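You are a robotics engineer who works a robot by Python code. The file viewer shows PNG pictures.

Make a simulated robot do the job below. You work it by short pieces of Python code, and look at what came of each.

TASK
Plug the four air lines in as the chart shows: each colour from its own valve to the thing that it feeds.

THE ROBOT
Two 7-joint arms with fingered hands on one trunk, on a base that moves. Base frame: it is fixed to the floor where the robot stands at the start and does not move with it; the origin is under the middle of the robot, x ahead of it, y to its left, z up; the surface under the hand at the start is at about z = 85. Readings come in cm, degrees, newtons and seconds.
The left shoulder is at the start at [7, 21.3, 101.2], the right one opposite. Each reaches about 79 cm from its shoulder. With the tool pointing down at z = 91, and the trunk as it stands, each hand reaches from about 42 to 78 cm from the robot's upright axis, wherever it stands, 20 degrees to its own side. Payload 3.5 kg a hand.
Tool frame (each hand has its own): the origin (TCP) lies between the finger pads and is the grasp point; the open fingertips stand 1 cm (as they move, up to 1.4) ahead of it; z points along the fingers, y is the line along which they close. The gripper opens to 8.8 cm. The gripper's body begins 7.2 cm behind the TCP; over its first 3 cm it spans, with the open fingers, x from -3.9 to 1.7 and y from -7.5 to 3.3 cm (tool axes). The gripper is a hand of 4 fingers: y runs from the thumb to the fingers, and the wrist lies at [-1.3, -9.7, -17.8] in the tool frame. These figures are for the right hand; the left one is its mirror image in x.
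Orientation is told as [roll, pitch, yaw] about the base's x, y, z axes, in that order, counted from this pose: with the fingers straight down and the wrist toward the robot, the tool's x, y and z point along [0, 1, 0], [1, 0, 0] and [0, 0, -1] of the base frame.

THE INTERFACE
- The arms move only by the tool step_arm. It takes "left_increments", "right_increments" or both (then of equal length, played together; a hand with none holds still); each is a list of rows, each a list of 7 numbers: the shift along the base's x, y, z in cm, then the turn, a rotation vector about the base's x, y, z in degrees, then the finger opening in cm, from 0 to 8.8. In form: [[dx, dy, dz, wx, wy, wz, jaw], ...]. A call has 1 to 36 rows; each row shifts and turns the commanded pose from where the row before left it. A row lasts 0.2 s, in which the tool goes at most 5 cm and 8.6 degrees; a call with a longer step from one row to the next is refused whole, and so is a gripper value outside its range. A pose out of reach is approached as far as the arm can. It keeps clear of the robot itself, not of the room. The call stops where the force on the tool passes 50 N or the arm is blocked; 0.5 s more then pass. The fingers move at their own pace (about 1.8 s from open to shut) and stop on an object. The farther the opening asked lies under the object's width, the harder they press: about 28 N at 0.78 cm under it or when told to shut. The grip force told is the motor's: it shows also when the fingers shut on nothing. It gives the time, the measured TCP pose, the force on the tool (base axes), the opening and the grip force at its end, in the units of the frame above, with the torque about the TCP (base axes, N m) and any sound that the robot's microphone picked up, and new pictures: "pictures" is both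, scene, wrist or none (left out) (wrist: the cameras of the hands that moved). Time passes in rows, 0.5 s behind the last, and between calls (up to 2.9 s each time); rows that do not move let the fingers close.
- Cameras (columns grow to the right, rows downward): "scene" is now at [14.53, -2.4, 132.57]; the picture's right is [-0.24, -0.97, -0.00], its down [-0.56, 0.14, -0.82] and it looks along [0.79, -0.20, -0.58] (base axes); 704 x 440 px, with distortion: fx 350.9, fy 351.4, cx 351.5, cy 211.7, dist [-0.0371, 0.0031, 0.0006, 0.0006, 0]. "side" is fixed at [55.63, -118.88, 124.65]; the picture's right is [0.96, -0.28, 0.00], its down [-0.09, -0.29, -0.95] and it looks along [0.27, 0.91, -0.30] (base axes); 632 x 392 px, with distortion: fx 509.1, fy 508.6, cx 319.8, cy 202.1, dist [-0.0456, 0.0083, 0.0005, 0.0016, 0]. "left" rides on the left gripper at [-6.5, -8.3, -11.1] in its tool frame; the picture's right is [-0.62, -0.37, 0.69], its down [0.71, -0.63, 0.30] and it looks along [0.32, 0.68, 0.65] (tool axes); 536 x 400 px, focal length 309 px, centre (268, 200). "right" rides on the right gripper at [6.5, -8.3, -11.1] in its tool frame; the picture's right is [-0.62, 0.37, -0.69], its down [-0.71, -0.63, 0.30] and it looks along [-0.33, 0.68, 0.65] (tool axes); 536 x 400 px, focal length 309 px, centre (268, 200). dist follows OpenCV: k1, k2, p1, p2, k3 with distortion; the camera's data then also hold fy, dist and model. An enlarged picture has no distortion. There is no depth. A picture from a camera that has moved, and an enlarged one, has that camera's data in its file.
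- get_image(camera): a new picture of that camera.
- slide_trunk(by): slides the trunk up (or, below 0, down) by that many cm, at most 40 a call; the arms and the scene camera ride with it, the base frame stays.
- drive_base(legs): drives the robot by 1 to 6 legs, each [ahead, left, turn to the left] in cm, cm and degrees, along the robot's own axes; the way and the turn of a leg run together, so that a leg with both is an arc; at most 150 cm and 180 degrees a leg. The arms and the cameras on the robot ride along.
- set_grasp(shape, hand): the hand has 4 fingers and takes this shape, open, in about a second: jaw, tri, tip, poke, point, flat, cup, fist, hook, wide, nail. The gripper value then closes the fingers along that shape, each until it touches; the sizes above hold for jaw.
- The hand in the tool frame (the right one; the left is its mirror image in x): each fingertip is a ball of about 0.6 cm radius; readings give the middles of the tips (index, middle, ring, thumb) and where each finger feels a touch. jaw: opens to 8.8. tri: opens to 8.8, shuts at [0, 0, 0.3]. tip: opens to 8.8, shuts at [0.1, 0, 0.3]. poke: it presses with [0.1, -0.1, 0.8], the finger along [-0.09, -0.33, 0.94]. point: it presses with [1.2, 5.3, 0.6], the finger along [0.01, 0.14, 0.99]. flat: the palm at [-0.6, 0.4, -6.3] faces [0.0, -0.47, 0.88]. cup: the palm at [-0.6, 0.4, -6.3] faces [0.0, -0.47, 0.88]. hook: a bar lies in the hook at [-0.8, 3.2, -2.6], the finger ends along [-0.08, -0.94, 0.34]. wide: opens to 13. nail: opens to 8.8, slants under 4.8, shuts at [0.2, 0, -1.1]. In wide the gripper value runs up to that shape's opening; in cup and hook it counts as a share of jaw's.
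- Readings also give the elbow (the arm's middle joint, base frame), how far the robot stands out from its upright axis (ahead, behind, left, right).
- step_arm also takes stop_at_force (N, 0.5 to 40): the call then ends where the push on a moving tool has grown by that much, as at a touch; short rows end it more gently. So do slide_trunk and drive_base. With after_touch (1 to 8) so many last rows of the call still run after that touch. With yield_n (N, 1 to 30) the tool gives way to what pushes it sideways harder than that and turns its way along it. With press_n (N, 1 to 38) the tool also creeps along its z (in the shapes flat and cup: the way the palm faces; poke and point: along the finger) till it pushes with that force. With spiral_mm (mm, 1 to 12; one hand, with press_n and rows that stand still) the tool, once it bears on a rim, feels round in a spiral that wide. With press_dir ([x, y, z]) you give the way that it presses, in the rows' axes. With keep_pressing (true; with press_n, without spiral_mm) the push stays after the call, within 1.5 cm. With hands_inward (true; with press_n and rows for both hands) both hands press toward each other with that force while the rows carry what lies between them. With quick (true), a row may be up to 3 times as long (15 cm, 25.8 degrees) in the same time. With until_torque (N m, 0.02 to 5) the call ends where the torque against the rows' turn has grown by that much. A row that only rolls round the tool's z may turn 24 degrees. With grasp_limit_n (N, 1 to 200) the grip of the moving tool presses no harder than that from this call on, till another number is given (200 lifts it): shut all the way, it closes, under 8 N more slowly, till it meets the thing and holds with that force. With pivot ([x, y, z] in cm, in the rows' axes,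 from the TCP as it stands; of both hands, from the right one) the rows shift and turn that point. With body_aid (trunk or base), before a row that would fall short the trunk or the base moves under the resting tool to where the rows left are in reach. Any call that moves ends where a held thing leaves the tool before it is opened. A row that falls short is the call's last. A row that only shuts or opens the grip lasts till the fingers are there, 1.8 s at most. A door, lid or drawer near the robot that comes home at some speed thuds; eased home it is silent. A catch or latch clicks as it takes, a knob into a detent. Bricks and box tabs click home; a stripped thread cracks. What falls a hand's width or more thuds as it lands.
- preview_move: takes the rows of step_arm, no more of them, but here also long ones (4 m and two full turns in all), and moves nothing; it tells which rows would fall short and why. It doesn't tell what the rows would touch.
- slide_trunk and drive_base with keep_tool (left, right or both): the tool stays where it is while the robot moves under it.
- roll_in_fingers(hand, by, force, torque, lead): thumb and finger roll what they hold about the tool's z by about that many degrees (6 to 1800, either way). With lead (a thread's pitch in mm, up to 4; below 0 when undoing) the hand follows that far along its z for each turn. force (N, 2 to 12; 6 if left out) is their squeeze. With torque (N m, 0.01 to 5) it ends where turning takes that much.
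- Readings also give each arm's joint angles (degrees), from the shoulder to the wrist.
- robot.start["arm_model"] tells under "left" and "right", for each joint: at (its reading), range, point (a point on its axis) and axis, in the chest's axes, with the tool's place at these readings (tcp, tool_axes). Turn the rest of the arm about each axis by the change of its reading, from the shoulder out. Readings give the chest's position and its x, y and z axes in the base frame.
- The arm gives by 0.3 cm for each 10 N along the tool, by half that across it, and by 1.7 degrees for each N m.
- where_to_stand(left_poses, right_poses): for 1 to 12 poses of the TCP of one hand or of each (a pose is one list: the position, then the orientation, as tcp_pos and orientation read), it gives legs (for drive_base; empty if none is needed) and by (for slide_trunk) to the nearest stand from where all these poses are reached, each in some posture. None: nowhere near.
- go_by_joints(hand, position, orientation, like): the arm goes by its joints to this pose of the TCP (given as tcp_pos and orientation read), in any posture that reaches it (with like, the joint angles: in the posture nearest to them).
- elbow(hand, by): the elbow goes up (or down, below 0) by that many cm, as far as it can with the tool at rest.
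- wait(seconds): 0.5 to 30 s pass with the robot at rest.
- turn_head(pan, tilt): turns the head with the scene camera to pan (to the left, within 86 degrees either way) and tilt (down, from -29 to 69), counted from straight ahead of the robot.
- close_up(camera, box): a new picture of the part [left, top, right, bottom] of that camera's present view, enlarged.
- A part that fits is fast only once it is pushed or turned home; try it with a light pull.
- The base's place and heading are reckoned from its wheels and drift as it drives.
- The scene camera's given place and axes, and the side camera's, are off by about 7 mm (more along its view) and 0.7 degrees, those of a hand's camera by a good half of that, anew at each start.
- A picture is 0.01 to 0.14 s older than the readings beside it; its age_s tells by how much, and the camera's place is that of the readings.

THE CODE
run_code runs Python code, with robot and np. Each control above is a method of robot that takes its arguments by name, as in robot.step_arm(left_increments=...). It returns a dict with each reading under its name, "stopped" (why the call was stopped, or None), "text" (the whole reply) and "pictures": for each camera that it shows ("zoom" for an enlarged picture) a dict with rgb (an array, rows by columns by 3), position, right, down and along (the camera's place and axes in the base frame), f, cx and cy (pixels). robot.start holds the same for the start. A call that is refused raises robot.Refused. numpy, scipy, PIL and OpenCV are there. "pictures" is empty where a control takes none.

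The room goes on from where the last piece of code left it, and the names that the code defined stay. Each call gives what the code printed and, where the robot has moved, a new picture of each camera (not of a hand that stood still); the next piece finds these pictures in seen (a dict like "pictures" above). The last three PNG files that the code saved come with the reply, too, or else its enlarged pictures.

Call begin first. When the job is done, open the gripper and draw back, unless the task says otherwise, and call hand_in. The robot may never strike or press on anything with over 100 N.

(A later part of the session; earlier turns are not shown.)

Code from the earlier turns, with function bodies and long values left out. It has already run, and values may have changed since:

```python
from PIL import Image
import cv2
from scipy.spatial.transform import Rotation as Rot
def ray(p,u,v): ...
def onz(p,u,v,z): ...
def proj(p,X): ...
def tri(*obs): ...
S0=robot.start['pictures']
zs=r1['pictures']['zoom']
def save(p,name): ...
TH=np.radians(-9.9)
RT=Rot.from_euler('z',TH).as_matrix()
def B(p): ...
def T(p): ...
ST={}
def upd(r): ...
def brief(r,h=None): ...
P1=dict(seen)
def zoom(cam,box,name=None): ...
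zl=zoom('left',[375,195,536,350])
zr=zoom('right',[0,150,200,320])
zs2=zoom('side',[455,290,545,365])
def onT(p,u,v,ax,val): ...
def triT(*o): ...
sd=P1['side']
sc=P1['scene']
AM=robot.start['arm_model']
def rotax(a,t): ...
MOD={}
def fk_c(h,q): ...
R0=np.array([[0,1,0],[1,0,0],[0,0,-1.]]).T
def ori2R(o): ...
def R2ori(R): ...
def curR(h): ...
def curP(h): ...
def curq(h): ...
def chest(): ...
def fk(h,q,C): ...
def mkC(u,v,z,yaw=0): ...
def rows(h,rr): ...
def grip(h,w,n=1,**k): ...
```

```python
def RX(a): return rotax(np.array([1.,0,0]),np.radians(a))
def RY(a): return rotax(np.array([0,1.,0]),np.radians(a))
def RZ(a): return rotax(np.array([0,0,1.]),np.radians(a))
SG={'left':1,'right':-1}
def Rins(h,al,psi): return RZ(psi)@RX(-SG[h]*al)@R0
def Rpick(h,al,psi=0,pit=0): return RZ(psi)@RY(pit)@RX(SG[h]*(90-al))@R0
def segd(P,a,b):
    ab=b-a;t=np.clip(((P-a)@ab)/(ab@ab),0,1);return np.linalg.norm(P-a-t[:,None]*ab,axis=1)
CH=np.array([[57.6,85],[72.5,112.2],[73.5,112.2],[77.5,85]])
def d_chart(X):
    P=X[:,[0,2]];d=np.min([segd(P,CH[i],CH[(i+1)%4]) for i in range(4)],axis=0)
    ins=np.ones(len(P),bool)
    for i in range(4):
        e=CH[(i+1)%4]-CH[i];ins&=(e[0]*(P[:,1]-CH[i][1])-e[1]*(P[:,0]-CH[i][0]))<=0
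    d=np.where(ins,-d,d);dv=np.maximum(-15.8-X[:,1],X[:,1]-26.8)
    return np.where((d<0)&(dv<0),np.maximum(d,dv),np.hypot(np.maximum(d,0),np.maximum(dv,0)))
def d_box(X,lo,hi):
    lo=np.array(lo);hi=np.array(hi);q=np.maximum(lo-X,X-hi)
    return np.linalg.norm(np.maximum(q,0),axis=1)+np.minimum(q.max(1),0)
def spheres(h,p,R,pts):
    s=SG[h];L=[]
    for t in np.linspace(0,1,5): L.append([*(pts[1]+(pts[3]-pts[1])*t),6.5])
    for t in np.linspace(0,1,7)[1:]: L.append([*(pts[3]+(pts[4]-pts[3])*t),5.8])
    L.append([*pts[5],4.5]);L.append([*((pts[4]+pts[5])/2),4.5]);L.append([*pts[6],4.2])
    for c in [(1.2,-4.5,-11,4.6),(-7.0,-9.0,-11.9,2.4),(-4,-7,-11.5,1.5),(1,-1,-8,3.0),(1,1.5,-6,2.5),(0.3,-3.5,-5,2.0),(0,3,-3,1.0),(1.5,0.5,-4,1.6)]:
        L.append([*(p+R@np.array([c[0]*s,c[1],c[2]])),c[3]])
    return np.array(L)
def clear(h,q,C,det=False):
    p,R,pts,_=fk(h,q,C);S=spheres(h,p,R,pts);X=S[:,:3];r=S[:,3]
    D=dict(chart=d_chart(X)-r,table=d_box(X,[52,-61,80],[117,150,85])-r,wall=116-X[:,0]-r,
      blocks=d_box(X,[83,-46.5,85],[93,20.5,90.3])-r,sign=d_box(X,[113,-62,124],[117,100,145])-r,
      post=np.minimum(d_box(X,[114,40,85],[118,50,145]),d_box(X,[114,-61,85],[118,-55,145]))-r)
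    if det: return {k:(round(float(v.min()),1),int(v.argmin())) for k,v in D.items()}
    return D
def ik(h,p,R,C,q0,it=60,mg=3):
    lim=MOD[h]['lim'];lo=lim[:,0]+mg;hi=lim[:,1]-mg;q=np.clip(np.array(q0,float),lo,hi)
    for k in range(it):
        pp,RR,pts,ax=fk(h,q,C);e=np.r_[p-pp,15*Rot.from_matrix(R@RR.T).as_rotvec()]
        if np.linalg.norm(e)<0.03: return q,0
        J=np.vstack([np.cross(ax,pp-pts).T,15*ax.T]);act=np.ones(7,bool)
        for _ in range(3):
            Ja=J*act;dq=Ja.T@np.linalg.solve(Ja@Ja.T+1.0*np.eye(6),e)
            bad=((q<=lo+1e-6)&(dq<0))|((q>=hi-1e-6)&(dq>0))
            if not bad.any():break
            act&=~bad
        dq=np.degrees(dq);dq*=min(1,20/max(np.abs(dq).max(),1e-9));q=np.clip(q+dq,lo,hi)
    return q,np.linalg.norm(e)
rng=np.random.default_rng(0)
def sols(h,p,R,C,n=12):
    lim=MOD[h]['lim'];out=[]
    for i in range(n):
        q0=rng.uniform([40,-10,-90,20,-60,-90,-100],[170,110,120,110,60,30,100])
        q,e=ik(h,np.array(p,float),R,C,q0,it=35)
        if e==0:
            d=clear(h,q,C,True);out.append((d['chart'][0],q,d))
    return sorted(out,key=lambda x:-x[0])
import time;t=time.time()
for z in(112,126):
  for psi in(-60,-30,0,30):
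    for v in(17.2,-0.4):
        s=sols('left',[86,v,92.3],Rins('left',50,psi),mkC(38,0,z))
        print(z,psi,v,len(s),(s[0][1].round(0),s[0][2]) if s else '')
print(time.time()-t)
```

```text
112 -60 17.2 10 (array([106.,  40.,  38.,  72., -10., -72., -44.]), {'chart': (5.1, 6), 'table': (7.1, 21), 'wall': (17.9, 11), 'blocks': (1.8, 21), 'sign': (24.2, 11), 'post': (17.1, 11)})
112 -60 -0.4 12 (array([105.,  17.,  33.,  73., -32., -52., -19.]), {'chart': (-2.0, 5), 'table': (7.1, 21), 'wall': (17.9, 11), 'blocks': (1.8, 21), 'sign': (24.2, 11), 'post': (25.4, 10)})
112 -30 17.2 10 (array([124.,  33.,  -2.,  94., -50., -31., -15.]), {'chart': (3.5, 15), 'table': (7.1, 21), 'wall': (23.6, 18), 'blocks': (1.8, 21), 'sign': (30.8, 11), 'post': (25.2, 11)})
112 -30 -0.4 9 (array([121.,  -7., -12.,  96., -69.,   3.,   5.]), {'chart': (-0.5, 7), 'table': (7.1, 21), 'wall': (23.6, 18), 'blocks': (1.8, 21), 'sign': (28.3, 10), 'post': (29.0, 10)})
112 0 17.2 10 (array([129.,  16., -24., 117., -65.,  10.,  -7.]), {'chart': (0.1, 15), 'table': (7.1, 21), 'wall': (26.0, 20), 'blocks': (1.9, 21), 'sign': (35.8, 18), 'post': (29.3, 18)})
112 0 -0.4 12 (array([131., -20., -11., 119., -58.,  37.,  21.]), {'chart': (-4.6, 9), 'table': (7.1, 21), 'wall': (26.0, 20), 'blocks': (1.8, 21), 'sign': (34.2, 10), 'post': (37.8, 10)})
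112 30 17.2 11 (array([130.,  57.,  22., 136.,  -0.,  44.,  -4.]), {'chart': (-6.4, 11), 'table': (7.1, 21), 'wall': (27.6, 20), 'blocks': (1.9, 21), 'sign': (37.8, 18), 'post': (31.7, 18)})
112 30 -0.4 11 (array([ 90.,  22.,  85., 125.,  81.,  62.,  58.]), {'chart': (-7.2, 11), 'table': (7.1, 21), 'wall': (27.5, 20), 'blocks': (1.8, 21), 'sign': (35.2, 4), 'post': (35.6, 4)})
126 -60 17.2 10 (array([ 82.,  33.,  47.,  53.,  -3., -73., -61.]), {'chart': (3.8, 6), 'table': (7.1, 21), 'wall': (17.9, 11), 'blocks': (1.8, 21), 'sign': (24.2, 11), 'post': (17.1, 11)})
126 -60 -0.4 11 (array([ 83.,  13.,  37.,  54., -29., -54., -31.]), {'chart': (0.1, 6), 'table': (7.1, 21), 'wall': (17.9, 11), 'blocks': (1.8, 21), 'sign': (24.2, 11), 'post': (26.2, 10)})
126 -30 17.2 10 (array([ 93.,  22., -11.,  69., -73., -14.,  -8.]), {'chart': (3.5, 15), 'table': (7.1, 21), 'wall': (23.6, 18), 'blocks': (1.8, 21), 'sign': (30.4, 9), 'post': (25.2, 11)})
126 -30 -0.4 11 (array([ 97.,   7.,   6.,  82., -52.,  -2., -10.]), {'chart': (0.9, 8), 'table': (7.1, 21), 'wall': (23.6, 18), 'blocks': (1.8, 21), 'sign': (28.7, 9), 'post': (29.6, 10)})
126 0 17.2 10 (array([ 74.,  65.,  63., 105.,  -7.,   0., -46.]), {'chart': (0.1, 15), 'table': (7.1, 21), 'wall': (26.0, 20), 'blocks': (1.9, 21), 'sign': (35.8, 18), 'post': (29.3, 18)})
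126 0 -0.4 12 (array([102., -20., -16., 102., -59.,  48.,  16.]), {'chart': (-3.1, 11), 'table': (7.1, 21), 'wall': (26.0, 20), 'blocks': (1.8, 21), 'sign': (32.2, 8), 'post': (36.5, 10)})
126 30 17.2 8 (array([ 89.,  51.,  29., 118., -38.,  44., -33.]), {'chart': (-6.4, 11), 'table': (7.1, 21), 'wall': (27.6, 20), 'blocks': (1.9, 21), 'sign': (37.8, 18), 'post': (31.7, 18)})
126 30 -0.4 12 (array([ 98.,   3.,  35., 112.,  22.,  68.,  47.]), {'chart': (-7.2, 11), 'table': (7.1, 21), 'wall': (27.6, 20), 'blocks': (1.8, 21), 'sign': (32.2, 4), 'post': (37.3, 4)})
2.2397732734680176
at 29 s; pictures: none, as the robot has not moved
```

```python
from scipy.optimize import minimize
def opt(h,p,Rf,psib,ub=(25,43),vb=(-24,9),yb=(-35,35),zb=(112,126),n=4,keys=('chart','wall','post','sign'),mg=8,q0s=None):
    lim=MOD[h]['lim'];p=np.array(p,float);best=None
    bnd=[(l+mg,u-mg) for l,u in lim]+[ub,vb,zb,yb,psib,(-20,15)]
    bnd[3]=(25,bnd[3][1])
    def un(x): return x[:7],mkC(*x[7:11]),Rf(x[11])
    def eq(x):
        q,C,R=un(x);pp,RR,_,_=fk(h,q,C);return np.r_[pp-p,15*Rot.from_matrix(R@RR.T).as_rotvec()]
    def ine(x):
        q,C,R=un(x);D=clear(h,q,C);return np.r_[np.concatenate([D[k] for k in keys])-x[12],D['table'],D['blocks']]
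    for i in range(n):
        x0=np.array([rng.uniform(*b) for b in bnd]);x0[12]=0
        q0=rng.uniform([60,0,-30,40,-40,-70,-60],[140,60,70,100,40,0,60]) if q0s is None else q0s
        x0[:7],_=ik(h,p,Rf(x0[11]),mkC(*x0[7:11]),q0,it=30,mg=mg)
        sc_=np.r_[np.ones(7)*20,5,5,5,20,20,2]
        res=minimize(lambda y:-y[12],x0/sc_,jac=lambda y:-np.eye(13)[12],method='SLSQP',bounds=[(a/s,b/s) for(a,b),s in zip(bnd,sc_)],constraints=[dict(type='eq',fun=lambda y:eq(y*sc_)),dict(type='ineq',fun=lambda y:ine(y*sc_))],options=dict(maxiter=50))
        x=res.x*sc_
        if np.abs(eq(x)).max()<0.1 and ine(x).min()>-0.2 and(best is None or x[12]>best[12]): best=x
    if best is not None:
        q,C,R=un(best);print('  q',q.round(0),'base',best[7:11].round(0),'psi',best[11].round(0),'clr',best[12].round(1),clear(h,q,C,True)['chart'])
    else: print('  none')
    return best
t=time.time()
for al in(40,50):
    for v in(17.2,5.5,-0.4):
        print('left',al,v);opt('left',[86,v,92.3],lambda ps:Rins('left',al,ps),(-100,30),n=3)
    for v in(-0.4,-12.8,-22.9):
        print('right',al,v);opt('right',[86,v,92.3],lambda ps:Rins('right',al,ps),(-30,100),n=3)
print(time.time()-t)
```

```text
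left 40 17.2
  q [112.  51.   3.  95. -21. -49. -71.] base [ 43.   9. 126. -27.] psi -82.0 clr 10.1 (10.1, 1)
left 40 5.5
  q [124.  61. -18.  95. -27. -53. -74.] base [ 42.  -7. 126. -35.] psi -81.0 clr 9.9 (9.9, 15)
left 40 -0.4
  q [123.  60. -17.  95. -27. -53. -74.] base [ 42. -13. 126. -34.] psi -81.0 clr 9.9 (9.9, 15)
right 40 -0.4
  q [110.  33.  28.  92. -14. -40. -48.] base [ 43. -16. 119.  31.] psi 87.0 clr 10.9 (10.9, 20)
right 40 -12.8
  q [112.  49.  16.  99. -13. -39. -62.] base [ 43. -18. 124.  34.] psi 84.0 clr 11.0 (11.0, 19)
right 40 -22.9
  q [ 90.  -8.  43.  41. -16. -58. -31.] base [ 35. -16. 118. -24.] psi 46.0 clr 13.7 (13.7, 20)
left 50 17.2
  q [ 89.  35.  43.  75.   0. -60. -65.] base [ 43.   9. 126.  -6.] psi -72.0 clr 10.5 (10.5, 2)
left 50 5.5
  q [111.  56. -13. 100. -48. -34. -48.] base [ 43.   2. 126. -35.] psi -62.0 clr 8.9 (8.9, 15)
left 50 -0.4
  q [111.  56. -13. 100. -48. -34. -48.] base [ 43.  -4. 126. -35.] psi -62.0 clr 8.9 (8.9, 15)
right 50 -0.4
  q [110.  20.  15.  74. -50. -42.  -8.] base [ 41. -24. 112.  35.] psi 82.0 clr 11.4 (11.4, 19)
right 50 -12.8
  q [107.  35.  -8.  80. -67. -46. -24.] base [ 39. -16. 120.  34.] psi 82.0 clr 11.4 (11.4, 2)
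right 50 -22.9
  q [119.  48.   0.  84. -44. -33. -16.] base [ 28. -22. 115.  28.] psi 44.0 clr 14.0 (14.0, 20)
36.14197111129761
at 29 s; pictures: none, as the robot has not moved
```

```python
t=time.time()
for al in(50,):
  for pit in(0,-10):
    for n,p in dict(wL=(106.5,37),yL=(111.2,37),rL=(109.5,26.5)).items():
        print(n,al,pit);opt('left',[*p,86],lambda ps:Rpick('left',al,ps,-pit),(-3,3),n=3,keys=('chart',))
  for n,p in dict(wR=(106.5,-41.5),rR=(109.3,-52)).items():
        print(n,al);opt('right',[*p,86],lambda ps:Rpick('right',al,ps),(-3,3),n=3,keys=('chart',))
print(time.time()-t)
```

```text
wL 50 0
  q [105.  47.  -8.  91.  28.  38. -23.] base [ 43.   4. 126. -35.] psi -3.0 clr 8.6 (8.6, 2)
yL 50 0
  q [100.  41.  -3.  80.  31.  28. -21.] base [ 43.   7. 126. -35.] psi -3.0 clr 7.9 (7.9, 2)
rL 50 0
  q [101.  43.  -5.  85.  30.  32. -21.] base [ 43.  -4. 126. -35.] psi -3.0 clr 8.2 (8.2, 2)
wL 50 -10
  q [105.  42.  -7.  87.  29.  23. -26.] base [ 43.   6. 126. -35.] psi -3.0 clr 8.8 (8.8, 2)
yL 50 -10
  q [100.  36.  -5.  76.  30.  13. -24.] base [ 43.   9. 126. -35.] psi -3.0 clr 8.1 (8.1, 2)
rL 50 -10
  q [102.  37.  -6.  81.  30.  17. -23.] base [ 43.  -2. 126. -35.] psi -3.0 clr 8.5 (8.5, 1)
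wR 50
  q [ 95.  24.  25.  75.  48.  31. -30.] base [ 43. -13. 125.  14.] psi 2.0 clr 15.0 (15.8, 2)
rR 50
  q [ 84.  14.   0.  29.  26.  -8. -34.] base [ 34. -16. 120.  11.] psi 3.0 clr 15.0 (15.0, 4)
36.00655245780945
at 29 s; pictures: none, as the robot has not moved
```

```python
def base():
    x=ST['robot x, y, heading'];t=T([x[0],x[1],0]);return t[0],t[1],x[2]-np.degrees(TH)
def drive_to(u,v,yaw,turn_first=False,**k):
    u0,v0,y0=base();legs=[]
    ya=yaw if turn_first else y0
    d=RZ(ya).T@np.array([u-u0,v-v0,0])
    mv=[[float(d[0]),float(d[1]),0]] if np.linalg.norm(d)>0.3 else []
    tn=[[0,0,float(yaw-y0)]] if abs(yaw-y0)>0.5 else []
    legs=tn+mv if turn_first else mv+tn
    k.setdefault('stop_at_force',10)
    r=robot.drive_base(legs=legs,**k);upd(r);print('drive',r['stopped'],np.array(base()));return r
r=robot.set_grasp(shape='tip',hand='left');upd(r)
r=drive_to(34,4,0)
z0=zoom('side',[0,0,316,392],'c0.png')
r=drive_to(34,4,-35)
z1=zoom('side',[0,0,316,392],'c1.png')
r=robot.turn_head(pan=35,tilt=60);brief(r)
```

```text
drive None [33.82  3.72  0.3 ]
drive None [ 33.7    3.87 -34.2 ]
stopped: None  t 40.7
left T [ 84.41 -20.94 141.07] ori [  0.1   0.1 -44.1] F [0.13 0.43 0.5 ] M [-0.02  0.04  0.03] w 8.79 g 0.0 q [162.5  -6.7  21.4  65.2  26.5 -58.3  -5.1] elb [ 58.44   7.42 153.26]
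right T [ 58.3  -44.62 144.94] ori [  0.1   0.1 -43.9] F [-0.1   0.59 -0.1 ] M [-0.    0.01  0.02] w 1.49 g 0.0 q [170.1  21.6  37.7  69.   75.3 -48.2 -55. ] elb [ 28.83 -29.13 153.35]
base [33.7   3.87] -44.1 chest z 126.06
at 41 s; pictures: scene, right, left, side, c0.png, c1.png
```

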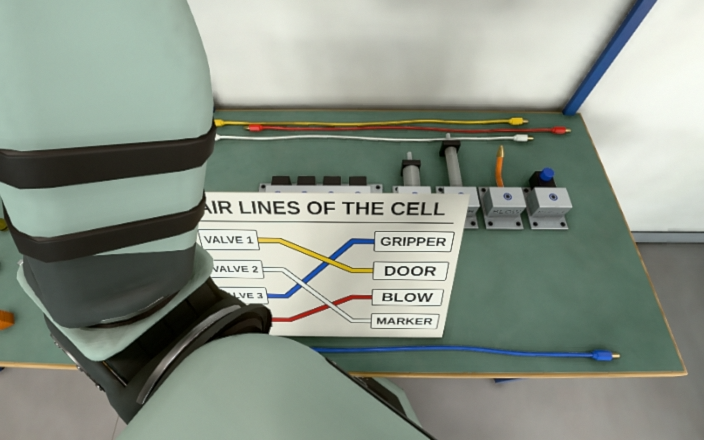

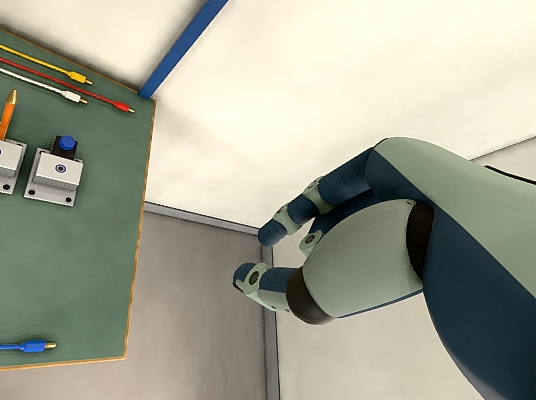

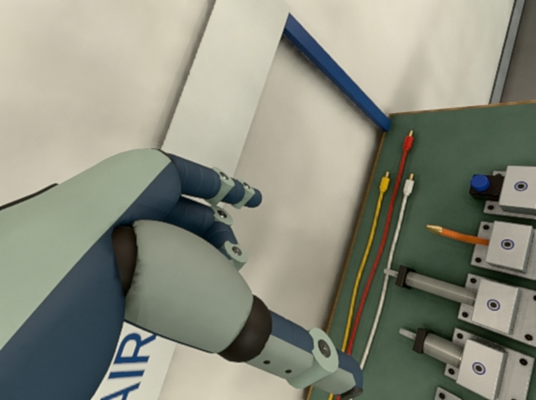

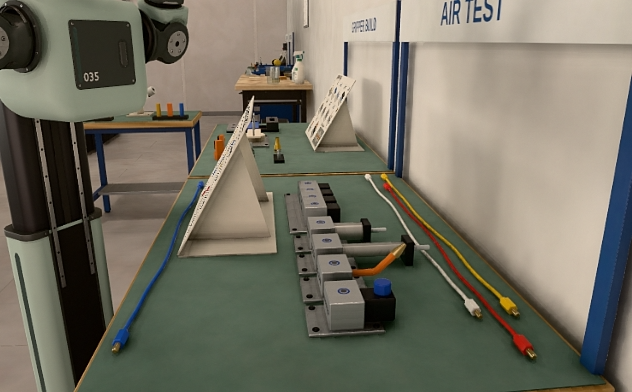

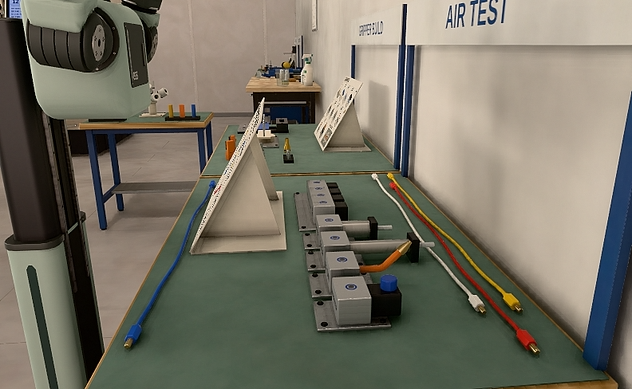

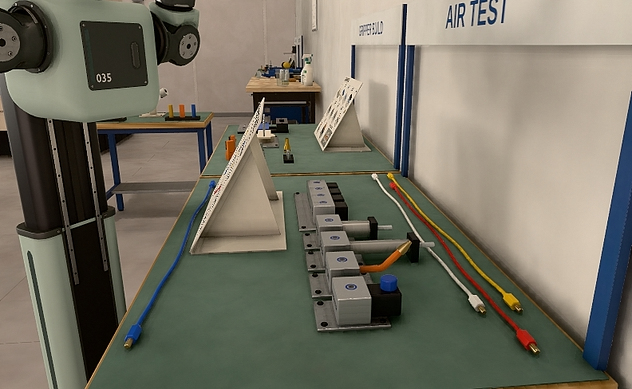

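```python
sd=seen['side']
for z in(80,82,84,86):
    a=onT(sd,103,210,2,z);b=onT(sd,50,236,2,z);print(z,a,b,RZ(-34.2).T@(a-[33.7,3.87,0]),RZ(-34.2).T@(b-[33.7,3.87,0]))
def bestq(h,p,R,C,n=16,show=True):
    s=sols(h,p,R,C,n)
    if show:
        for x in s[:3]: print('   ',x[1].round(0),x[2])
    return s
C=mkC(42,0,126,-35)
print('pick red');bestq('left',[109.5,26.5,86],Rpick('left',50),C)
for ps in(-50,-65,-80):
    print('V4',ps);bestq('left',[86,-0.4,92.3],Rins('left',50,ps),C)
for ps in(-50,-65):
    print('V1',ps);bestq('left',[86,17.2,92.3],Rins('left',50,ps),C)
```

```text
80 [30.28 31.6  80.  ] [23.08 12.45 80.  ] [-18.41  21.01  80.  ] [-13.61   1.13  80.  ]
82 [32.29 25.36 82.  ] [25.42  7.08 82.  ] [-13.25  16.98  82.  ] [-8.65 -2.   82.  ]
84 [34.31 19.13 84.  ] [27.76  1.7  84.  ] [-8.08 12.96 84.  ] [-3.7  -5.13 84.  ]
86 [36.32 12.9  86.  ] [30.09 -3.67 86.  ] [-2.91  8.94 86.  ] [ 1.26 -8.27 86.  ]
pick red
    [ 98.  44.  11.  80.  44.  30. -22.] {'chart': (7.5, 2), 'table': (2.3, 20), 'wall': (2.5, 20), 'blocks': (5.1, 15), 'sign': (14.6, 7), 'post': (13.8, 21)}
    [ 97.  27. -11.  82.  32.  20.  -3.] {'chart': (7.5, 2), 'table': (2.3, 20), 'wall': (2.5, 20), 'blocks': (5.1, 15), 'sign': (15.3, 7), 'post': (13.8, 21)}
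    [ 98.  42.   9.  80.  43.  30. -20.] {'chart': (7.5, 2), 'table': (2.3, 20), 'wall': (2.5, 20), 'blocks': (5.1, 15), 'sign': (14.6, 7), 'post': (13.8, 21)}
V4 -50
    [112.  61.  -5. 107. -39. -21. -48.] {'chart': (6.7, 15), 'table': (7.1, 21), 'wall': (20.7, 11), 'blocks': (1.8, 21), 'sign': (20.2, 6), 'post': (24.3, 4)}
    [108.  78.  17. 109. -12. -24. -59.] {'chart': (6.7, 15), 'table': (7.1, 21), 'wall': (20.7, 11), 'blocks': (1.8, 21), 'sign': (22.6, 8), 'post': (25.3, 8)}
    [103.  40. -21. 103. -70. -11. -37.] {'chart': (6.7, 15), 'table': (7.1, 21), 'wall': (20.1, 10), 'blocks': (1.8, 21), 'sign': (17.4, 4), 'post': (23.9, 10)}
V4 -65
    [106.  49.  -7.  96. -51. -32. -42.] {'chart': (8.6, 2), 'table': (7.1, 21), 'wall': (16.5, 11), 'blocks': (1.8, 21), 'sign': (17.3, 7), 'post': (22.9, 10)}
    [107.  53.  -3.  98. -44. -34. -46.] {'chart': (8.6, 2), 'table': (7.1, 21), 'wall': (16.5, 11), 'blocks': (1.8, 21), 'sign': (17.6, 7), 'post': (23.2, 10)}
    [102.  39. -17.  93. -68. -25. -35.] {'chart': (8.3, 2), 'table': (7.1, 21), 'wall': (16.2, 10), 'blocks': (1.8, 21), 'sign': (16.6, 6), 'post': (22.1, 10)}
V4 -80
    [103.  52.   9.  90. -32. -49. -53.] {'chart': (8.1, 2), 'table': (7.1, 21), 'wall': (13.0, 11), 'blocks': (1.8, 21), 'sign': (16.1, 7), 'post': (23.5, 10)}
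    [103.  52.   8.  90. -33. -49. -52.] {'chart': (8.1, 2), 'table': (7.1, 21), 'wall': (13.0, 11), 'blocks': (1.8, 21), 'sign': (16.0, 7), 'post': (23.5, 10)}
    [103.  54.  11.  90. -28. -50. -55.] {'chart': (8.0, 2), 'table': (7.1, 21), 'wall': (13.0, 11), 'blocks': (1.8, 21), 'sign': (16.2, 7), 'post': (23.6, 10)}
V1 -50
    [ 46. 100.  76.  96.  -5. -52. -72.] {'chart': (6.7, 15), 'table': (7.1, 21), 'wall': (20.7, 11), 'blocks': (1.8, 21), 'sign': (24.5, 10), 'post': (19.5, 11)}
    [162.  79. -57.  94. -34. -50. -57.] {'chart': (6.7, 15), 'table': (7.1, 21), 'wall': (20.7, 11), 'blocks': (1.8, 21), 'sign': (24.9, 8), 'post': (19.5, 11)}
    [132.  75. -39.  91. -52. -46. -48.] {'chart': (6.7, 15), 'table': (7.1, 21), 'wall': (20.7, 11), 'blocks': (1.8, 21), 'sign': (24.1, 7), 'post': (19.5, 11)}
V1 -65
    [133.  76. -27.  87. -30. -61. -63.] {'chart': (8.5, 2), 'table': (7.1, 21), 'wall': (16.5, 11), 'blocks': (1.8, 21), 'sign': (21.4, 9), 'post': (16.1, 11)}
    [136.  77. -28.  88. -27. -61. -64.] {'chart': (8.5, 2), 'table': (7.1, 21), 'wall': (16.5, 11), 'blocks': (1.8, 21), 'sign': (21.4, 9), 'post': (16.1, 11)}
    [138.  78. -29.  88. -23. -61. -66.] {'chart': (8.5, 2), 'table': (7.1, 21), 'wall': (16.5, 11), 'blocks': (1.8, 21), 'sign': (21.3, 9), 'post': (16.1, 11)}
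at 41 s; pictures: none, as the robot has not moved
```

```python
W={'left':8.8,'right':1.5}
def mkrows(h,p,R,w=None,step=2.5,rstep=6,p0=None,R0_=None,nmin=1):
    p0=curP(h) if p0 is None else p0;Ra=curR(h) if R0_ is None else R0_
    p=p0 if p is None else np.array(p,float);R=Ra if R is None else R
    d=B(p-p0);rv=B(Rot.from_matrix(R@Ra.T).as_rotvec(degrees=True))
    n=int(max(nmin,np.ceil(np.linalg.norm(d)/step),np.ceil(np.linalg.norm(rv)/rstep)))
    w=W[h] if w is None else w
    return [[*(d/n),*(rv/n),w] for _ in range(n)]
def simpath(h,rr,C=None,q=None,p=None,R=None):
    C=chest() if C is None else C;q=curq(h) if q is None else q;p=curP(h).copy() if p is None else p.copy();R=curR(h) if R is None else R
    worst={};emax=0
    for r in rr:
        p=p+T(r[:3]);R=Rot.from_rotvec(T(r[3:6]),degrees=True).as_matrix()@R
        q,e=ik(h,p,R,C,q);emax=max(emax,e)
        for k,v in clear(h,q,C,True).items():
            if k not in worst or v[0]<worst[k][0]: worst[k]=v
    return q,emax,worst
def show(h,r=None):
    print(h,'p',curP(h),'F',T(ST[h+'_force']),'M',T(ST[h+'_moment']),'w',ST[h+'_width'],'g',ST[h+'_grip_force'],'q',curq(h).round(0),{k:v[0] for k,v in clear(h,curq(h),chest(),True).items() if v[0]<12})
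    if r is not None:
        if r['stopped']: print('  STOPPED',r['stopped'])
        known=('time','left_','right_','trunk travel','robot x','stands out','chest ','head pan')
        for l in r['text'].split('\n'):
            if not l.startswith(known) or any(k in l for k in('touch','mean','sound')): print('  >',l)
def move(h,p=None,R=None,w=None,step=2.5,rstep=6,chk=2.0,quiet=False,nmin=1,**k):
    rr=mkrows(h,p,R,w,step,rstep,nmin=nmin)
    if chk is not None:
        q,e,wo=simpath(h,rr)
        if e>0.5 or min(wo[x][0] for x in('chart','sign','post'))<chk: raise Exception(f'path check {e} {wo} {q}')
    if w is not None: W[h]=w
    for i in range(0,len(rr),36):
        r=robot.step_arm(**rows(h,rr[i:i+36]),**k);upd(r)
        if r['stopped']: break
    if not quiet or r['stopped']: show(h,r)
    return r
def grip(h,w,n=1,**k):
    W[h]=w;r=robot.step_arm(**rows(h,[[0,0,0,0,0,0,w]]*n),**k);upd(r);return r
r=drive_to(41.5,2,-35)
move('left',[96,12,128],RZ(-20)@RX(15)@R0,w=3.5)
move('left',[102,26.5,110],Rpick('left',50))
```

```text
drive None [ 41.53   1.82 -34.8 ]
Traceback (most recent call last):
  File "code15", line 40, in <module>
    move('left',[96,12,128],RZ(-20)@RX(15)@R0,w=3.5)
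    ~~~~^^^^^^^^^^^^^^^^^^^^^^^^^^^^^^^^^^^^^^^^^^^^
  File "code15", line 30, in move
    if e>0.5 or min(wo[x][0] for x in('chart','sign','post'))<chk: raise Exception(f'path check {e} {wo} {q}')
                                                                   ^^^^^^^^^^^^^^^^^^^^^^^^^^^^^^^^^^^^^^^^^^^
Exception: path check 5.47637990920879 {'chart': (12.3, 0), 'table': (34.5, 0), 'wall': (12.4, 18), 'blocks': (36.1, 0), 'sign': (9.4, 18), 'post': (32.4, 21)} [167.    35.35  28.85 102.64  81.   -21.07 -41.11]
at 44 s; pictures: scene, right, left, side
```

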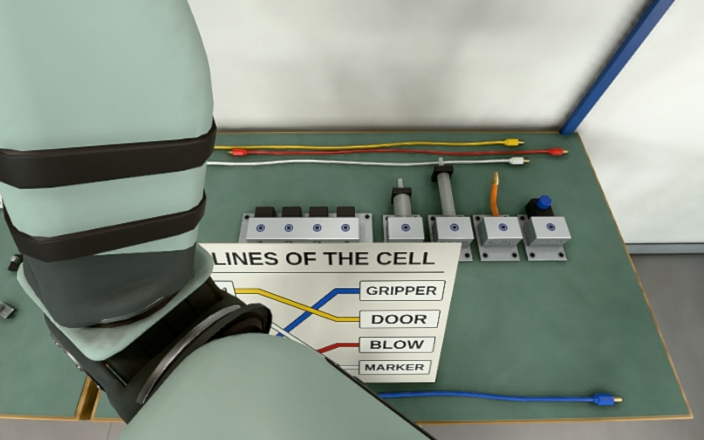

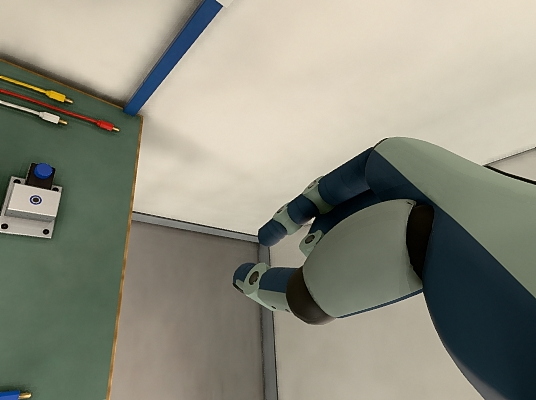

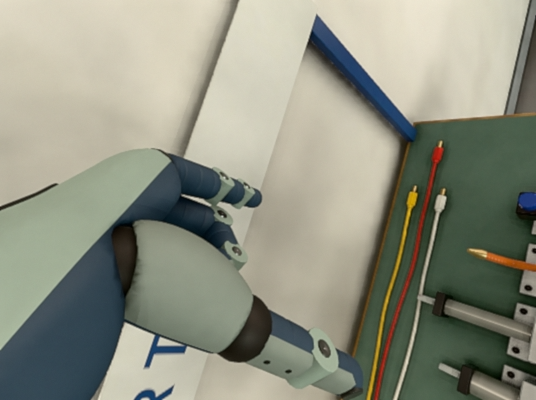

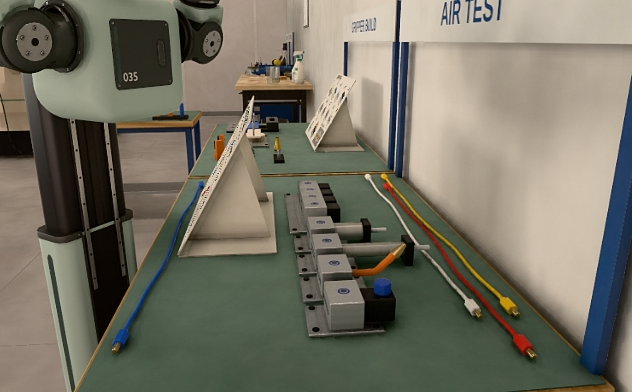

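```python
P2=dict(seen)
zp=zoom('scene',[225,180,425,290])
def simway(h,ways,C=None,q=None):
    p=curP(h);R=curR(h);q=curq(h) if q is None else q
    for pp,RR in ways:
        rr=mkrows(h,pp,RR,p0=p,R0_=R);q,e,wo=simpath(h,rr,C=C,q=q,p=p,R=R)
        p=np.array(pp,float);R=R if RR is None else RR
        print(p,'e',round(e,1),q.round(0),{k:v for k,v in wo.items() if v[0]<12})
    return q
simway('left',[([100,5,114],RZ(-35)@R0),([103,22,104],RZ(-15)@RX(20)@R0),([108,26.5,95],Rpick('left',50)),([109.5,26.5,86],Rpick('left',50))])
```

```text
[100.   5. 114.] e 0 [167.  67.  23. 119.  58.   1. -47.] {'wall': (11.7, 18), 'sign': (9.4, 18)}
[103.  22. 104.] e 0.9 [167.  89.  17. 117.  81.  36. -53.] {'chart': (8.1, 2), 'wall': (8.9, 18), 'sign': (9.6, 18)}
[108.   26.5  95. ] e 0 [117.  55.  20.  95.  63.  37. -28.] {'chart': (7.6, 2), 'table': (11.3, 20), 'wall': (4.0, 20), 'blocks': (8.7, 15), 'sign': (11.2, 10)}
[109.5  26.5  86. ] e 0 [ 95.  48.  24.  79.  50.  35. -28.] {'chart': (7.0, 2), 'table': (2.3, 20), 'wall': (2.5, 20), 'blocks': (5.1, 15)}
at 44 s; pictures: 041_zoom.png
```

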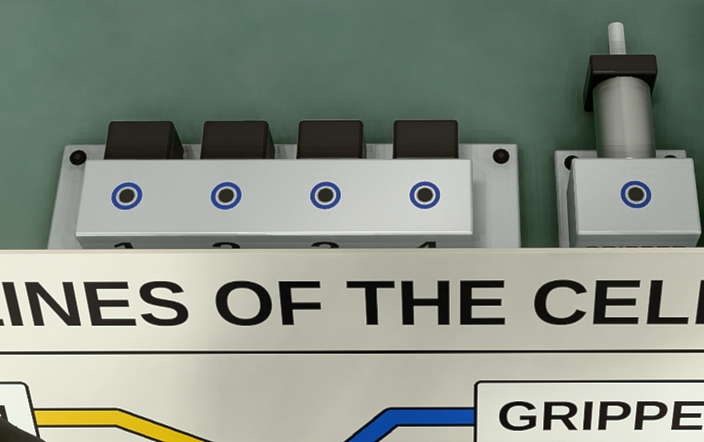

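```python
move('left',[100,0,112],RZ(-35)@R0,w=3.5)
move('left',[103,18,102],RZ(-20)@RX(20)@R0)
move('left',[106,26.5,95],Rpick('left',50))
```

```text
left p [ 99.76   0.31 112.  ] F [-0.12  0.08  0.3 ] M [0. 0. 0.] w 3.5 g 0.1 q [164.  30.  -4. 121.  14.  -1. -28.] {'sign': 10.5}
  > left joints allow a turn about the tool's z of: [210.0, -240.0]
left p [103.04  17.88 101.93] F [-0.23  0.16 -0.7 ] M [ 0.01 -0.01 -0.03] w 3.5 g 0.0 q [154.  37. -20. 123.  19.  26. -35.] {'wall': 9.6}
  > left joints allow a turn about the tool's z of: [220.0, -240.0]
left p [105.97  26.25  95.26] F [ 0.65  0.93 -0.3 ] M [ 0.02 -0.03 -0.02] w 3.5 g 0.0 q [121.  30.  -9. 105.  44.  27.  -6.] {'chart': 11.0, 'table': 11.6, 'wall': 6.2, 'blocks': 8.0}
  > left joints allow a turn about the tool's z of: [250.0, -90.0]
at 53 s; pictures: scene, left, side
```

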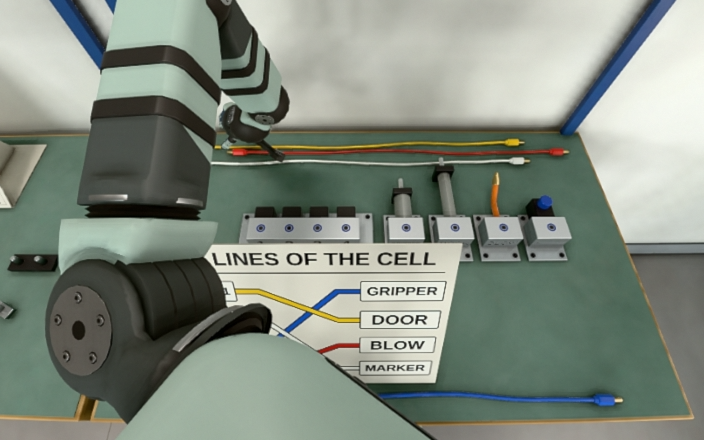

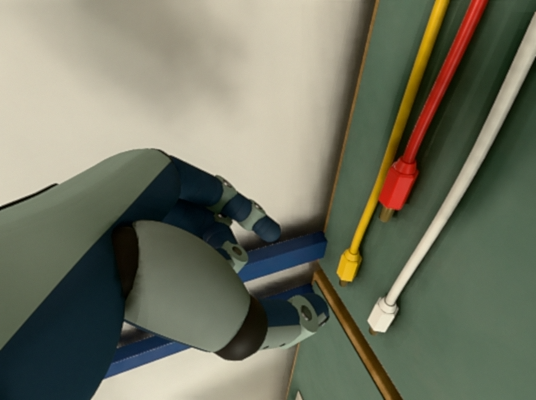

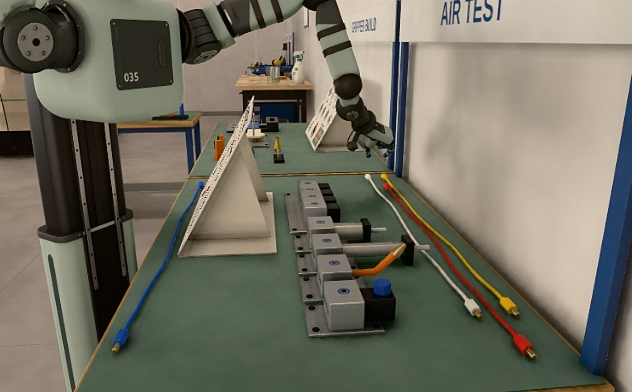

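```python
za=zoom('left',[330,130,450,240],'za.png')
zb=zoom('scene',[215,135,275,170],'zb.png')
move('left',[109,28,91],None)
zc_=zoom('left',[250,130,430,300],'zc.png')
```

```text
left p [108.75  27.97  90.96] F [-0.92  0.04 -0.5 ] M [ 0.01 -0.04  0.  ] w 3.5 g 0.0 q [111.  33.  -8.  92.  38.  25. -10.] {'chart': 9.8, 'table': 7.4, 'wall': 3.5, 'blocks': 6.2}
  > left joints allow a turn about the tool's z of: [130.0, -70.0]
at 54 s; pictures: scene, left, side, za.png, zb.png, zc.png
```

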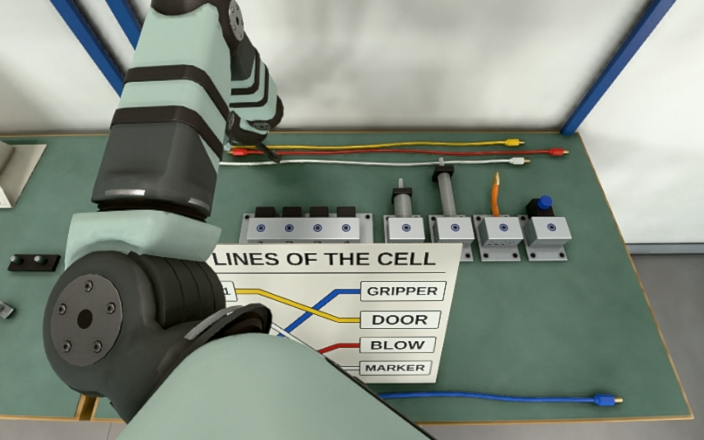

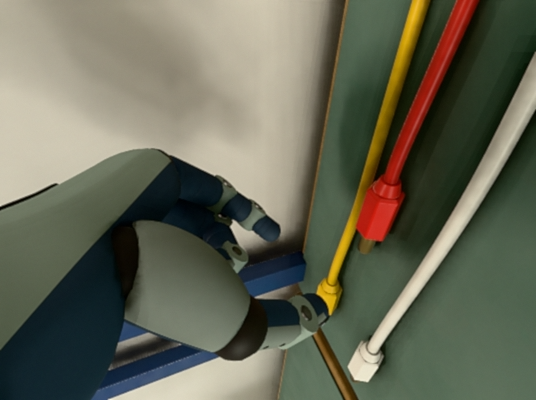

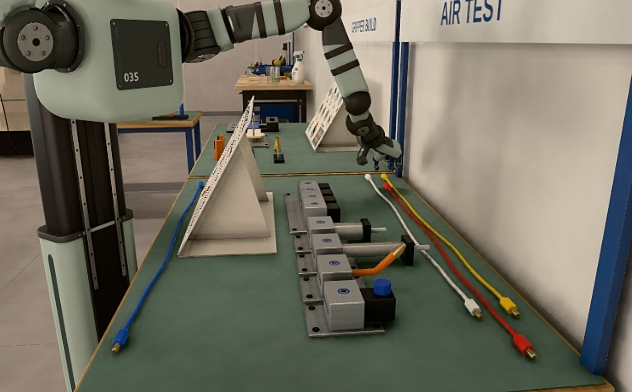

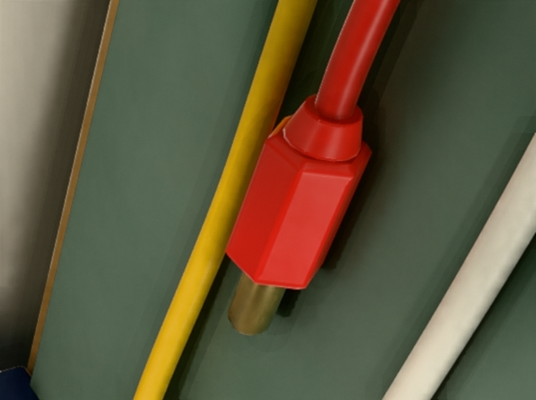

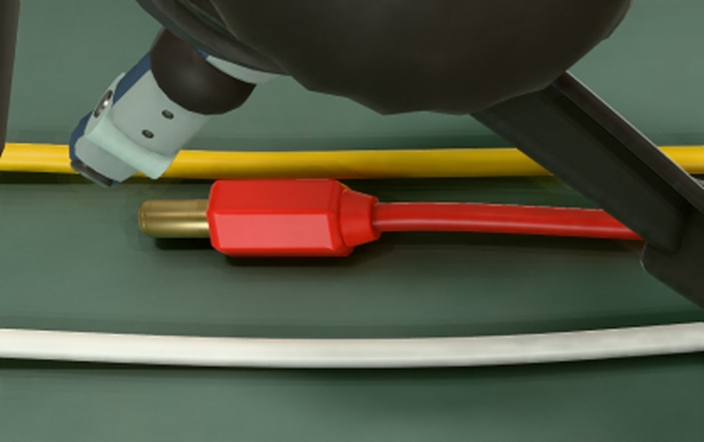

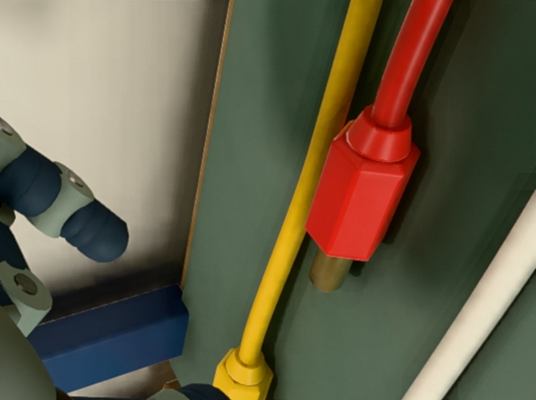

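```python
for n,a,b in [('f1',(257,283),(330,256)),('f2',(305,288),(368,259)),('r1',(304,172),(359,170)),('r2',(352,177),(406,174)),('tip',(248,317),(326,277)),('cone',(338,108),(388,117))]:
    print(n,triT((za,*a),(zc_,*b)))
for z in(85.7,85.8,85.9):
    print(z,[onT(zb,*uv,2,z) for uv in[(138,218),(208,218),(345,218),(378,218)]])
print('hex sides',onT(zb,280,180,2,86.2),onT(zb,280,256,2,85.4))
print('yellow hose',onT(zb,280,164,2,85.3),onT(za,232,180,2,85.3),onT(zc_,300,210,2,85.3),onT(zc_,340,80,2,85.3))
print('white hose',onT(zb,280,352,2,85.3),onT(za,470,280,2,85.3),onT(zc_,480,300,2,85.3))
print('edge',onT(za,70,190,2,85),onT(zc_,205,150,2,85))
print(ST['left_fingertips'])
for t in np.array(ST['left_fingertips'])[[0,3]]:
    print(proj(seen['left'],B(curP('left')+curR('left')@t)))
```

```text
f1 (array([107.61,  26.87,  87.11]), [0.1, 0.1])
f2 (array([107.22,  26.81,  86.46]), [0.08, 0.08])
r1 (array([107.39,  24.26,  87.38]), [0.07, 0.07])
r2 (array([107.16,  24.4 ,  86.54]), [0.11, 0.11])
tip (array([108.02,  28.25,  86.51]), [0.1, 0.1])
cone (array([107.58,  23.31,  86.96]), [0.08, 0.08])
85.7 [array([109.57,  30.39,  85.7 ]), array([109.57,  28.89,  85.7 ]), array([109.58,  25.94,  85.7 ]), array([109.58,  25.23,  85.7 ])]
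85.8 [array([109.49,  30.35,  85.8 ]), array([109.49,  28.84,  85.8 ]), array([109.49,  25.9 ,  85.8 ]), array([109.5 ,  25.19,  85.8 ])]
85.9 [array([109.4,  30.3,  85.9]), array([109.41,  28.8 ,  85.9 ]), array([109.41,  25.86,  85.9 ]), array([109.41,  25.15,  85.9 ])]
hex sides [110.2  27.3  86.2] [108.78  27.29  85.4 ]
yellow hose [111.41  27.75  85.3 ] [110.67  27.3   85.3 ] [110.46  28.96  85.3 ] [110.48  24.91  85.3 ]
white hose [106.28  26.91  85.3 ] [105.56  25.48  85.3 ] [105.4   26.52  85.3 ]
edge [115.84  31.49  85.  ] [115.6   31.18  85.  ]
[[-0.02, 2.32, 0.3], [0.68, -0.36, -4.01], [2.1, -0.56, -4.64], [-0.04, -2.41, 0.34]]
[266.92 225.02]
[306.82 298.11]
at 54 s; pictures: none, as the robot has not moved
```

```python
def rings(p,minA=25):
    im=p['rgb'].astype(float);r_,g_,b_=im[...,0],im[...,1],im[...,2]
    sc=(b_-r_)/(b_+r_+20);m=((sc>0.2)&(b_>g_*1.25)&(b_>45)).astype(np.uint8)
    cs,hi=cv2.findContours(m,cv2.RETR_CCOMP,cv2.CHAIN_APPROX_NONE);out=[]
    if hi is None: return out
    for c,hh in zip(cs,hi[0]):
        if hh[3]!=-1 or hh[2]==-1 or len(c)<12: continue
        A=cv2.contourArea(c)
        if A<minA: continue
        (x,y),(a,b),an=cv2.fitEllipse(c)
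        if abs(A/(np.pi*a*b/4)-1)>0.1: continue
        ch=cs[hh[2]]
        if cv2.contourArea(ch)<0.25*A: continue
        (x2,y2),_,_=cv2.fitEllipse(ch) if len(ch)>5 else((x,y),0,0)
        out.append(((x+x2)/2,(y+y2)/2,max(a,b),min(a,b)))
    return out
PORT={'V1':17.2,'V2':11.3,'V3':5.5,'V4':-0.4,'G':-12.8,'D':-22.9,'B':-32.9,'M':-43.0}
CAL={'left':[],'right':[]}
def calshot(h):
    p=robot.get_image(camera=h)['pictures'][h];ob=[]
    for x,y,a,b in rings(p):
        X=onT(p,x,y,2,90.1);n=min(PORT,key=lambda k:abs(PORT[k]-X[1]))
        if abs(X[0]-86)<2.8 and abs(PORT[n]-X[1])<2.8: ob.append((n,x,y));print('   ',n,X,round(a,1))
    CAL[h].append((p,curP(h),curR(h),ob));return p
move('left',[104,24,100],None,quiet=True)
poses=[([98,16,102],RZ(-20)@R0),([94,12,102],RZ(-40)@RX(-20)@R0),([90,10,101],Rins('left',50,-65)),([88,3,98],Rins('left',50,-65)),([92,-3,100],Rins('left',40,-80)),([92,4,104],Rins('left',50,-40))]
for pp,RR in poses:
    move('left',pp,RR);calshot('left')
```

```text
left p [ 97.94  15.96 101.85] F [-0.31 -0.56 -0.5 ] M [-0.01  0.02  0.01] w 3.5 g 0.1 q [167.  42. -37. 130.  -2.  18. -42.] {'chart': 11.1}
  > left joints allow a turn about the tool's z of: [200.0, -240.0]
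left p [ 94.17  12.06 102.03] F [ 0.42 -0.64 -0.3 ] M [ 0.01  0.02 -0.03] w 3.5 g 0.1 q [156.  40. -47. 122. -36. -10. -50.] {'chart': 10.2}
  > left joints allow a turn about the tool's z of: [180.0, -260.0]
    V3 [85.32  5.83 90.1 ] 30.0
left p [ 90.07   9.81 101.07] F [ 0.19  0.64 -0.1 ] M [ 0.   -0.01  0.02] w 3.5 g 0.0 q [137.  59. -27.  96. -45. -52. -41.] {'chart': 11.0, 'blocks': 10.8}
  > left joints allow a turn about the tool's z of: [30.0, -210.0]
left p [88.01  3.19 97.76] F [-0.48  0.42  0.4 ] M [-0.01 -0.    0.02] w 3.5 g 0.1 q [124.  56. -12. 101. -40. -40. -44.] {'chart': 10.4, 'blocks': 7.6}
  > left joints allow a turn about the tool's z of: [50.0, -300.0]
    V3 [85.67  6.26 90.1 ] 31.0
left p [ 91.93  -3.2  100.34] F [-0.23  0.16  1.  ] M [ 0.01  0.01 -0.01] w 3.5 g 0.1 q [121.  42.  -1.  90. -37. -46. -42.] {'chart': 10.7, 'wall': 9.3, 'blocks': 10.9, 'sign': 9.4}
  > left joints allow a turn about the tool's z of: [40.0, -200.0]
left p [ 91.95   4.13 104.07] F [ 0.34  0.97 -0.2 ] M [ 0.01 -0.03 -0.02] w 3.5 g 0.1 q [153.  57. -34. 115. -38. -23. -34.] {'chart': 11.8}
  > left joints allow a turn about the tool's z of: [80.0, -270.0]
at 67 s; pictures: scene, left, side
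```

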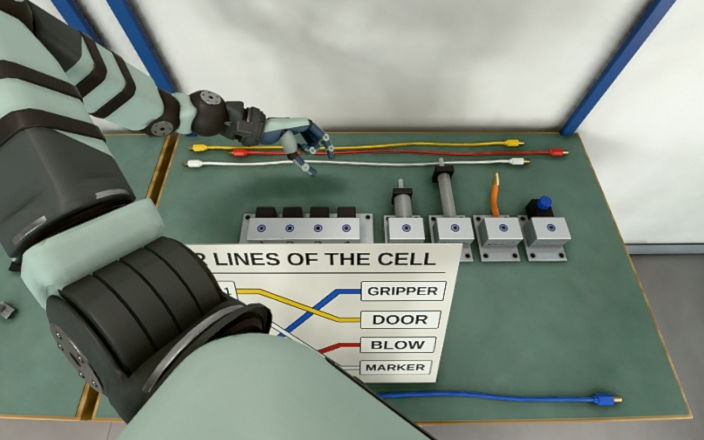

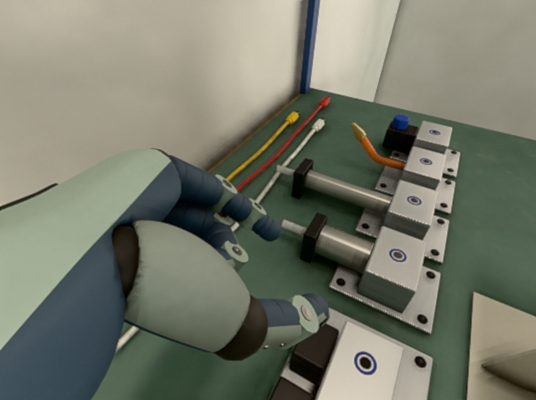

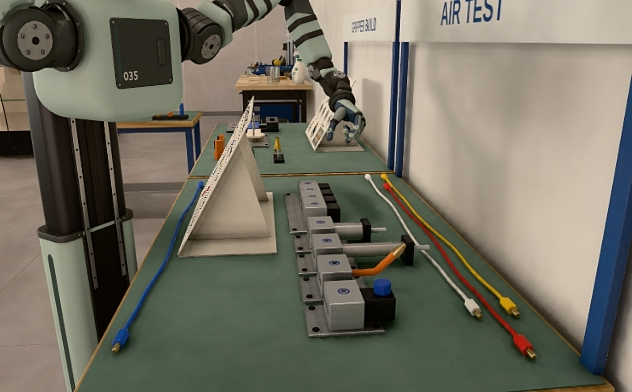

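```python
def findport(p,X,win=1.7):
    # rectify the block top round X (table frame) and match a ring template
    s=0.04;n=int(2.6/s);g=np.arange(-n,n+1)*s
    U,V=np.meshgrid(X[0]+g,X[1]+g,indexing='ij');Pw=np.stack([U,V,np.full_like(U,X[2])],-1).reshape(-1,3)@RT.T-p['position']
    c=np.stack([Pw@p['right'],Pw@p['down'],Pw@p['along']],-1)
    if c[:,2].min()<3: return None
    if p.get('dist') is not None:
        K=np.array([[p['f'],0,p['cx']],[0,p['fy'],p['cy']],[0,0,1.]]);uv=cv2.projectPoints(c,np.zeros(3),np.zeros(3),K,np.array(p['dist'],float))[0][:,0]
    else: uv=np.c_[p['cx']+p['f']*c[:,0]/c[:,2],p['cy']+p['f']*c[:,1]/c[:,2]]
    mp=uv.reshape(2*n+1,2*n+1,2).astype(np.float32)
    im=cv2.remap(p['rgb'],mp[...,0],mp[...,1],cv2.INTER_CUBIC)[...,0].astype(np.float32)
    m=int(1.15/s);gg=np.arange(-m,m+1)*s;rr=np.hypot(*np.meshgrid(gg,gg))
    tp=np.where(rr<0.43,0.15,np.where(rr<0.62,0.8,np.where(rr<0.88,0.2,1.))).astype(np.float32);tp=cv2.GaussianBlur(tp,(0,0),1.5)
    M=cv2.matchTemplate(im,tp,cv2.TM_CCOEFF_NORMED);i,j=np.unravel_index(M.argmax(),M.shape)
    if min(i,j)==0 or max(i,j)==M.shape[0]-1: return None
    di=0.5*(M[i-1,j]-M[i+1,j])/(M[i-1,j]-2*M[i,j]+M[i+1,j]);dj=0.5*(M[i,j-1]-M[i,j+1])/(M[i,j-1]-2*M[i,j]+M[i,j+1])
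    Y=np.array([X[0]+(i+di+m-n)*s,X[1]+(j+dj+m-n)*s,X[2]])
    return Y,proj(p,B(Y)),float(M[i,j])
def getobs(p,thr=0.75,names=None,PP=None):
    ob=[]
    for n in(names or PORT):
        X=np.array([86,PORT[n],90.1]) if PP is None else PP[n]
        f=findport(p,X)
        if f and f[2]>thr: ob.append((n,*f[1]));print('   ',n,f[0],round(f[2],2))
    return ob
tiles=[]
for i,(p,pp,RR,_) in enumerate(CAL['left']):
    print(i);ob=getobs(p);CAL['left'][i]=(p,pp,RR,ob);im=p['rgb'].copy()
    for n,x,y in ob: cv2.drawMarker(im,(int(round(x)),int(round(y))),(255,0,0),cv2.MARKER_CROSS,8)
    tiles.append(im)
Image.fromarray(np.vstack([np.hstack(tiles[:3]),np.hstack(tiles[3:])])).save('t.png')
print('scene');getobs(zp);getobs(seen['scene'])
```

```text
0
1
    V2 [85.36 11.71 90.1 ] 0.94
    V3 [85.34  5.82 90.1 ] 0.94
    V4 [85.31 -0.1  90.1 ] 0.95
    G [ 85.27 -12.68  90.1 ] 0.94
2
    V4 [85.56  0.09 90.1 ] 0.96
    G [ 85.51 -12.47  90.1 ] 0.93
    D [ 85.47 -22.72  90.1 ] 0.9
    B [ 85.44 -33.05  90.1 ] 0.85
    M [ 85.4  -43.37  90.1 ] 0.83
3
    G [ 85.62 -12.12  90.1 ] 0.94
    D [ 85.6  -22.34  90.1 ] 0.93
    B [ 85.57 -32.62  90.1 ] 0.86
    M [ 85.55 -42.95  90.1 ] 0.82
4
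    V4 [85.66  0.44 90.1 ] 0.94
    G [ 85.59 -12.1   90.1 ] 0.96
    D [ 85.54 -22.31  90.1 ] 0.95
    B [ 85.49 -32.57  90.1 ] 0.92
    M [ 85.45 -42.84  90.1 ] 0.86
5
    V4 [85.39  0.08 90.1 ] 0.96
    G [ 85.39 -12.43  90.1 ] 0.95
    D [ 85.39 -22.66  90.1 ] 0.94
    B [ 85.39 -32.96  90.1 ] 0.9
    M [ 85.4 -43.3  90.1] 0.87
scene
    V1 [86.13 17.7  90.1 ] 0.94
    V2 [86.16 11.9  90.1 ] 0.95
    V3 [86.2  6.1 90.1] 0.95
    V4 [86.23  0.3  90.1 ] 0.94
    G [ 86.3  -12.02  90.1 ] 0.94
    V1 [86.2  17.77 90.1 ] 0.95
    V2 [86.24 11.95 90.1 ] 0.94
    V3 [86.27  6.15 90.1 ] 0.93
    V4 [86.31  0.35 90.1 ] 0.94
    G [ 86.37 -11.96  90.1 ] 0.93
    D [ 86.44 -21.98  90.1 ] 0.94
    B [ 86.49 -32.04  90.1 ] 0.92
    M [ 86.55 -42.06  90.1 ] 0.93
at 67 s; pictures: t.png
```

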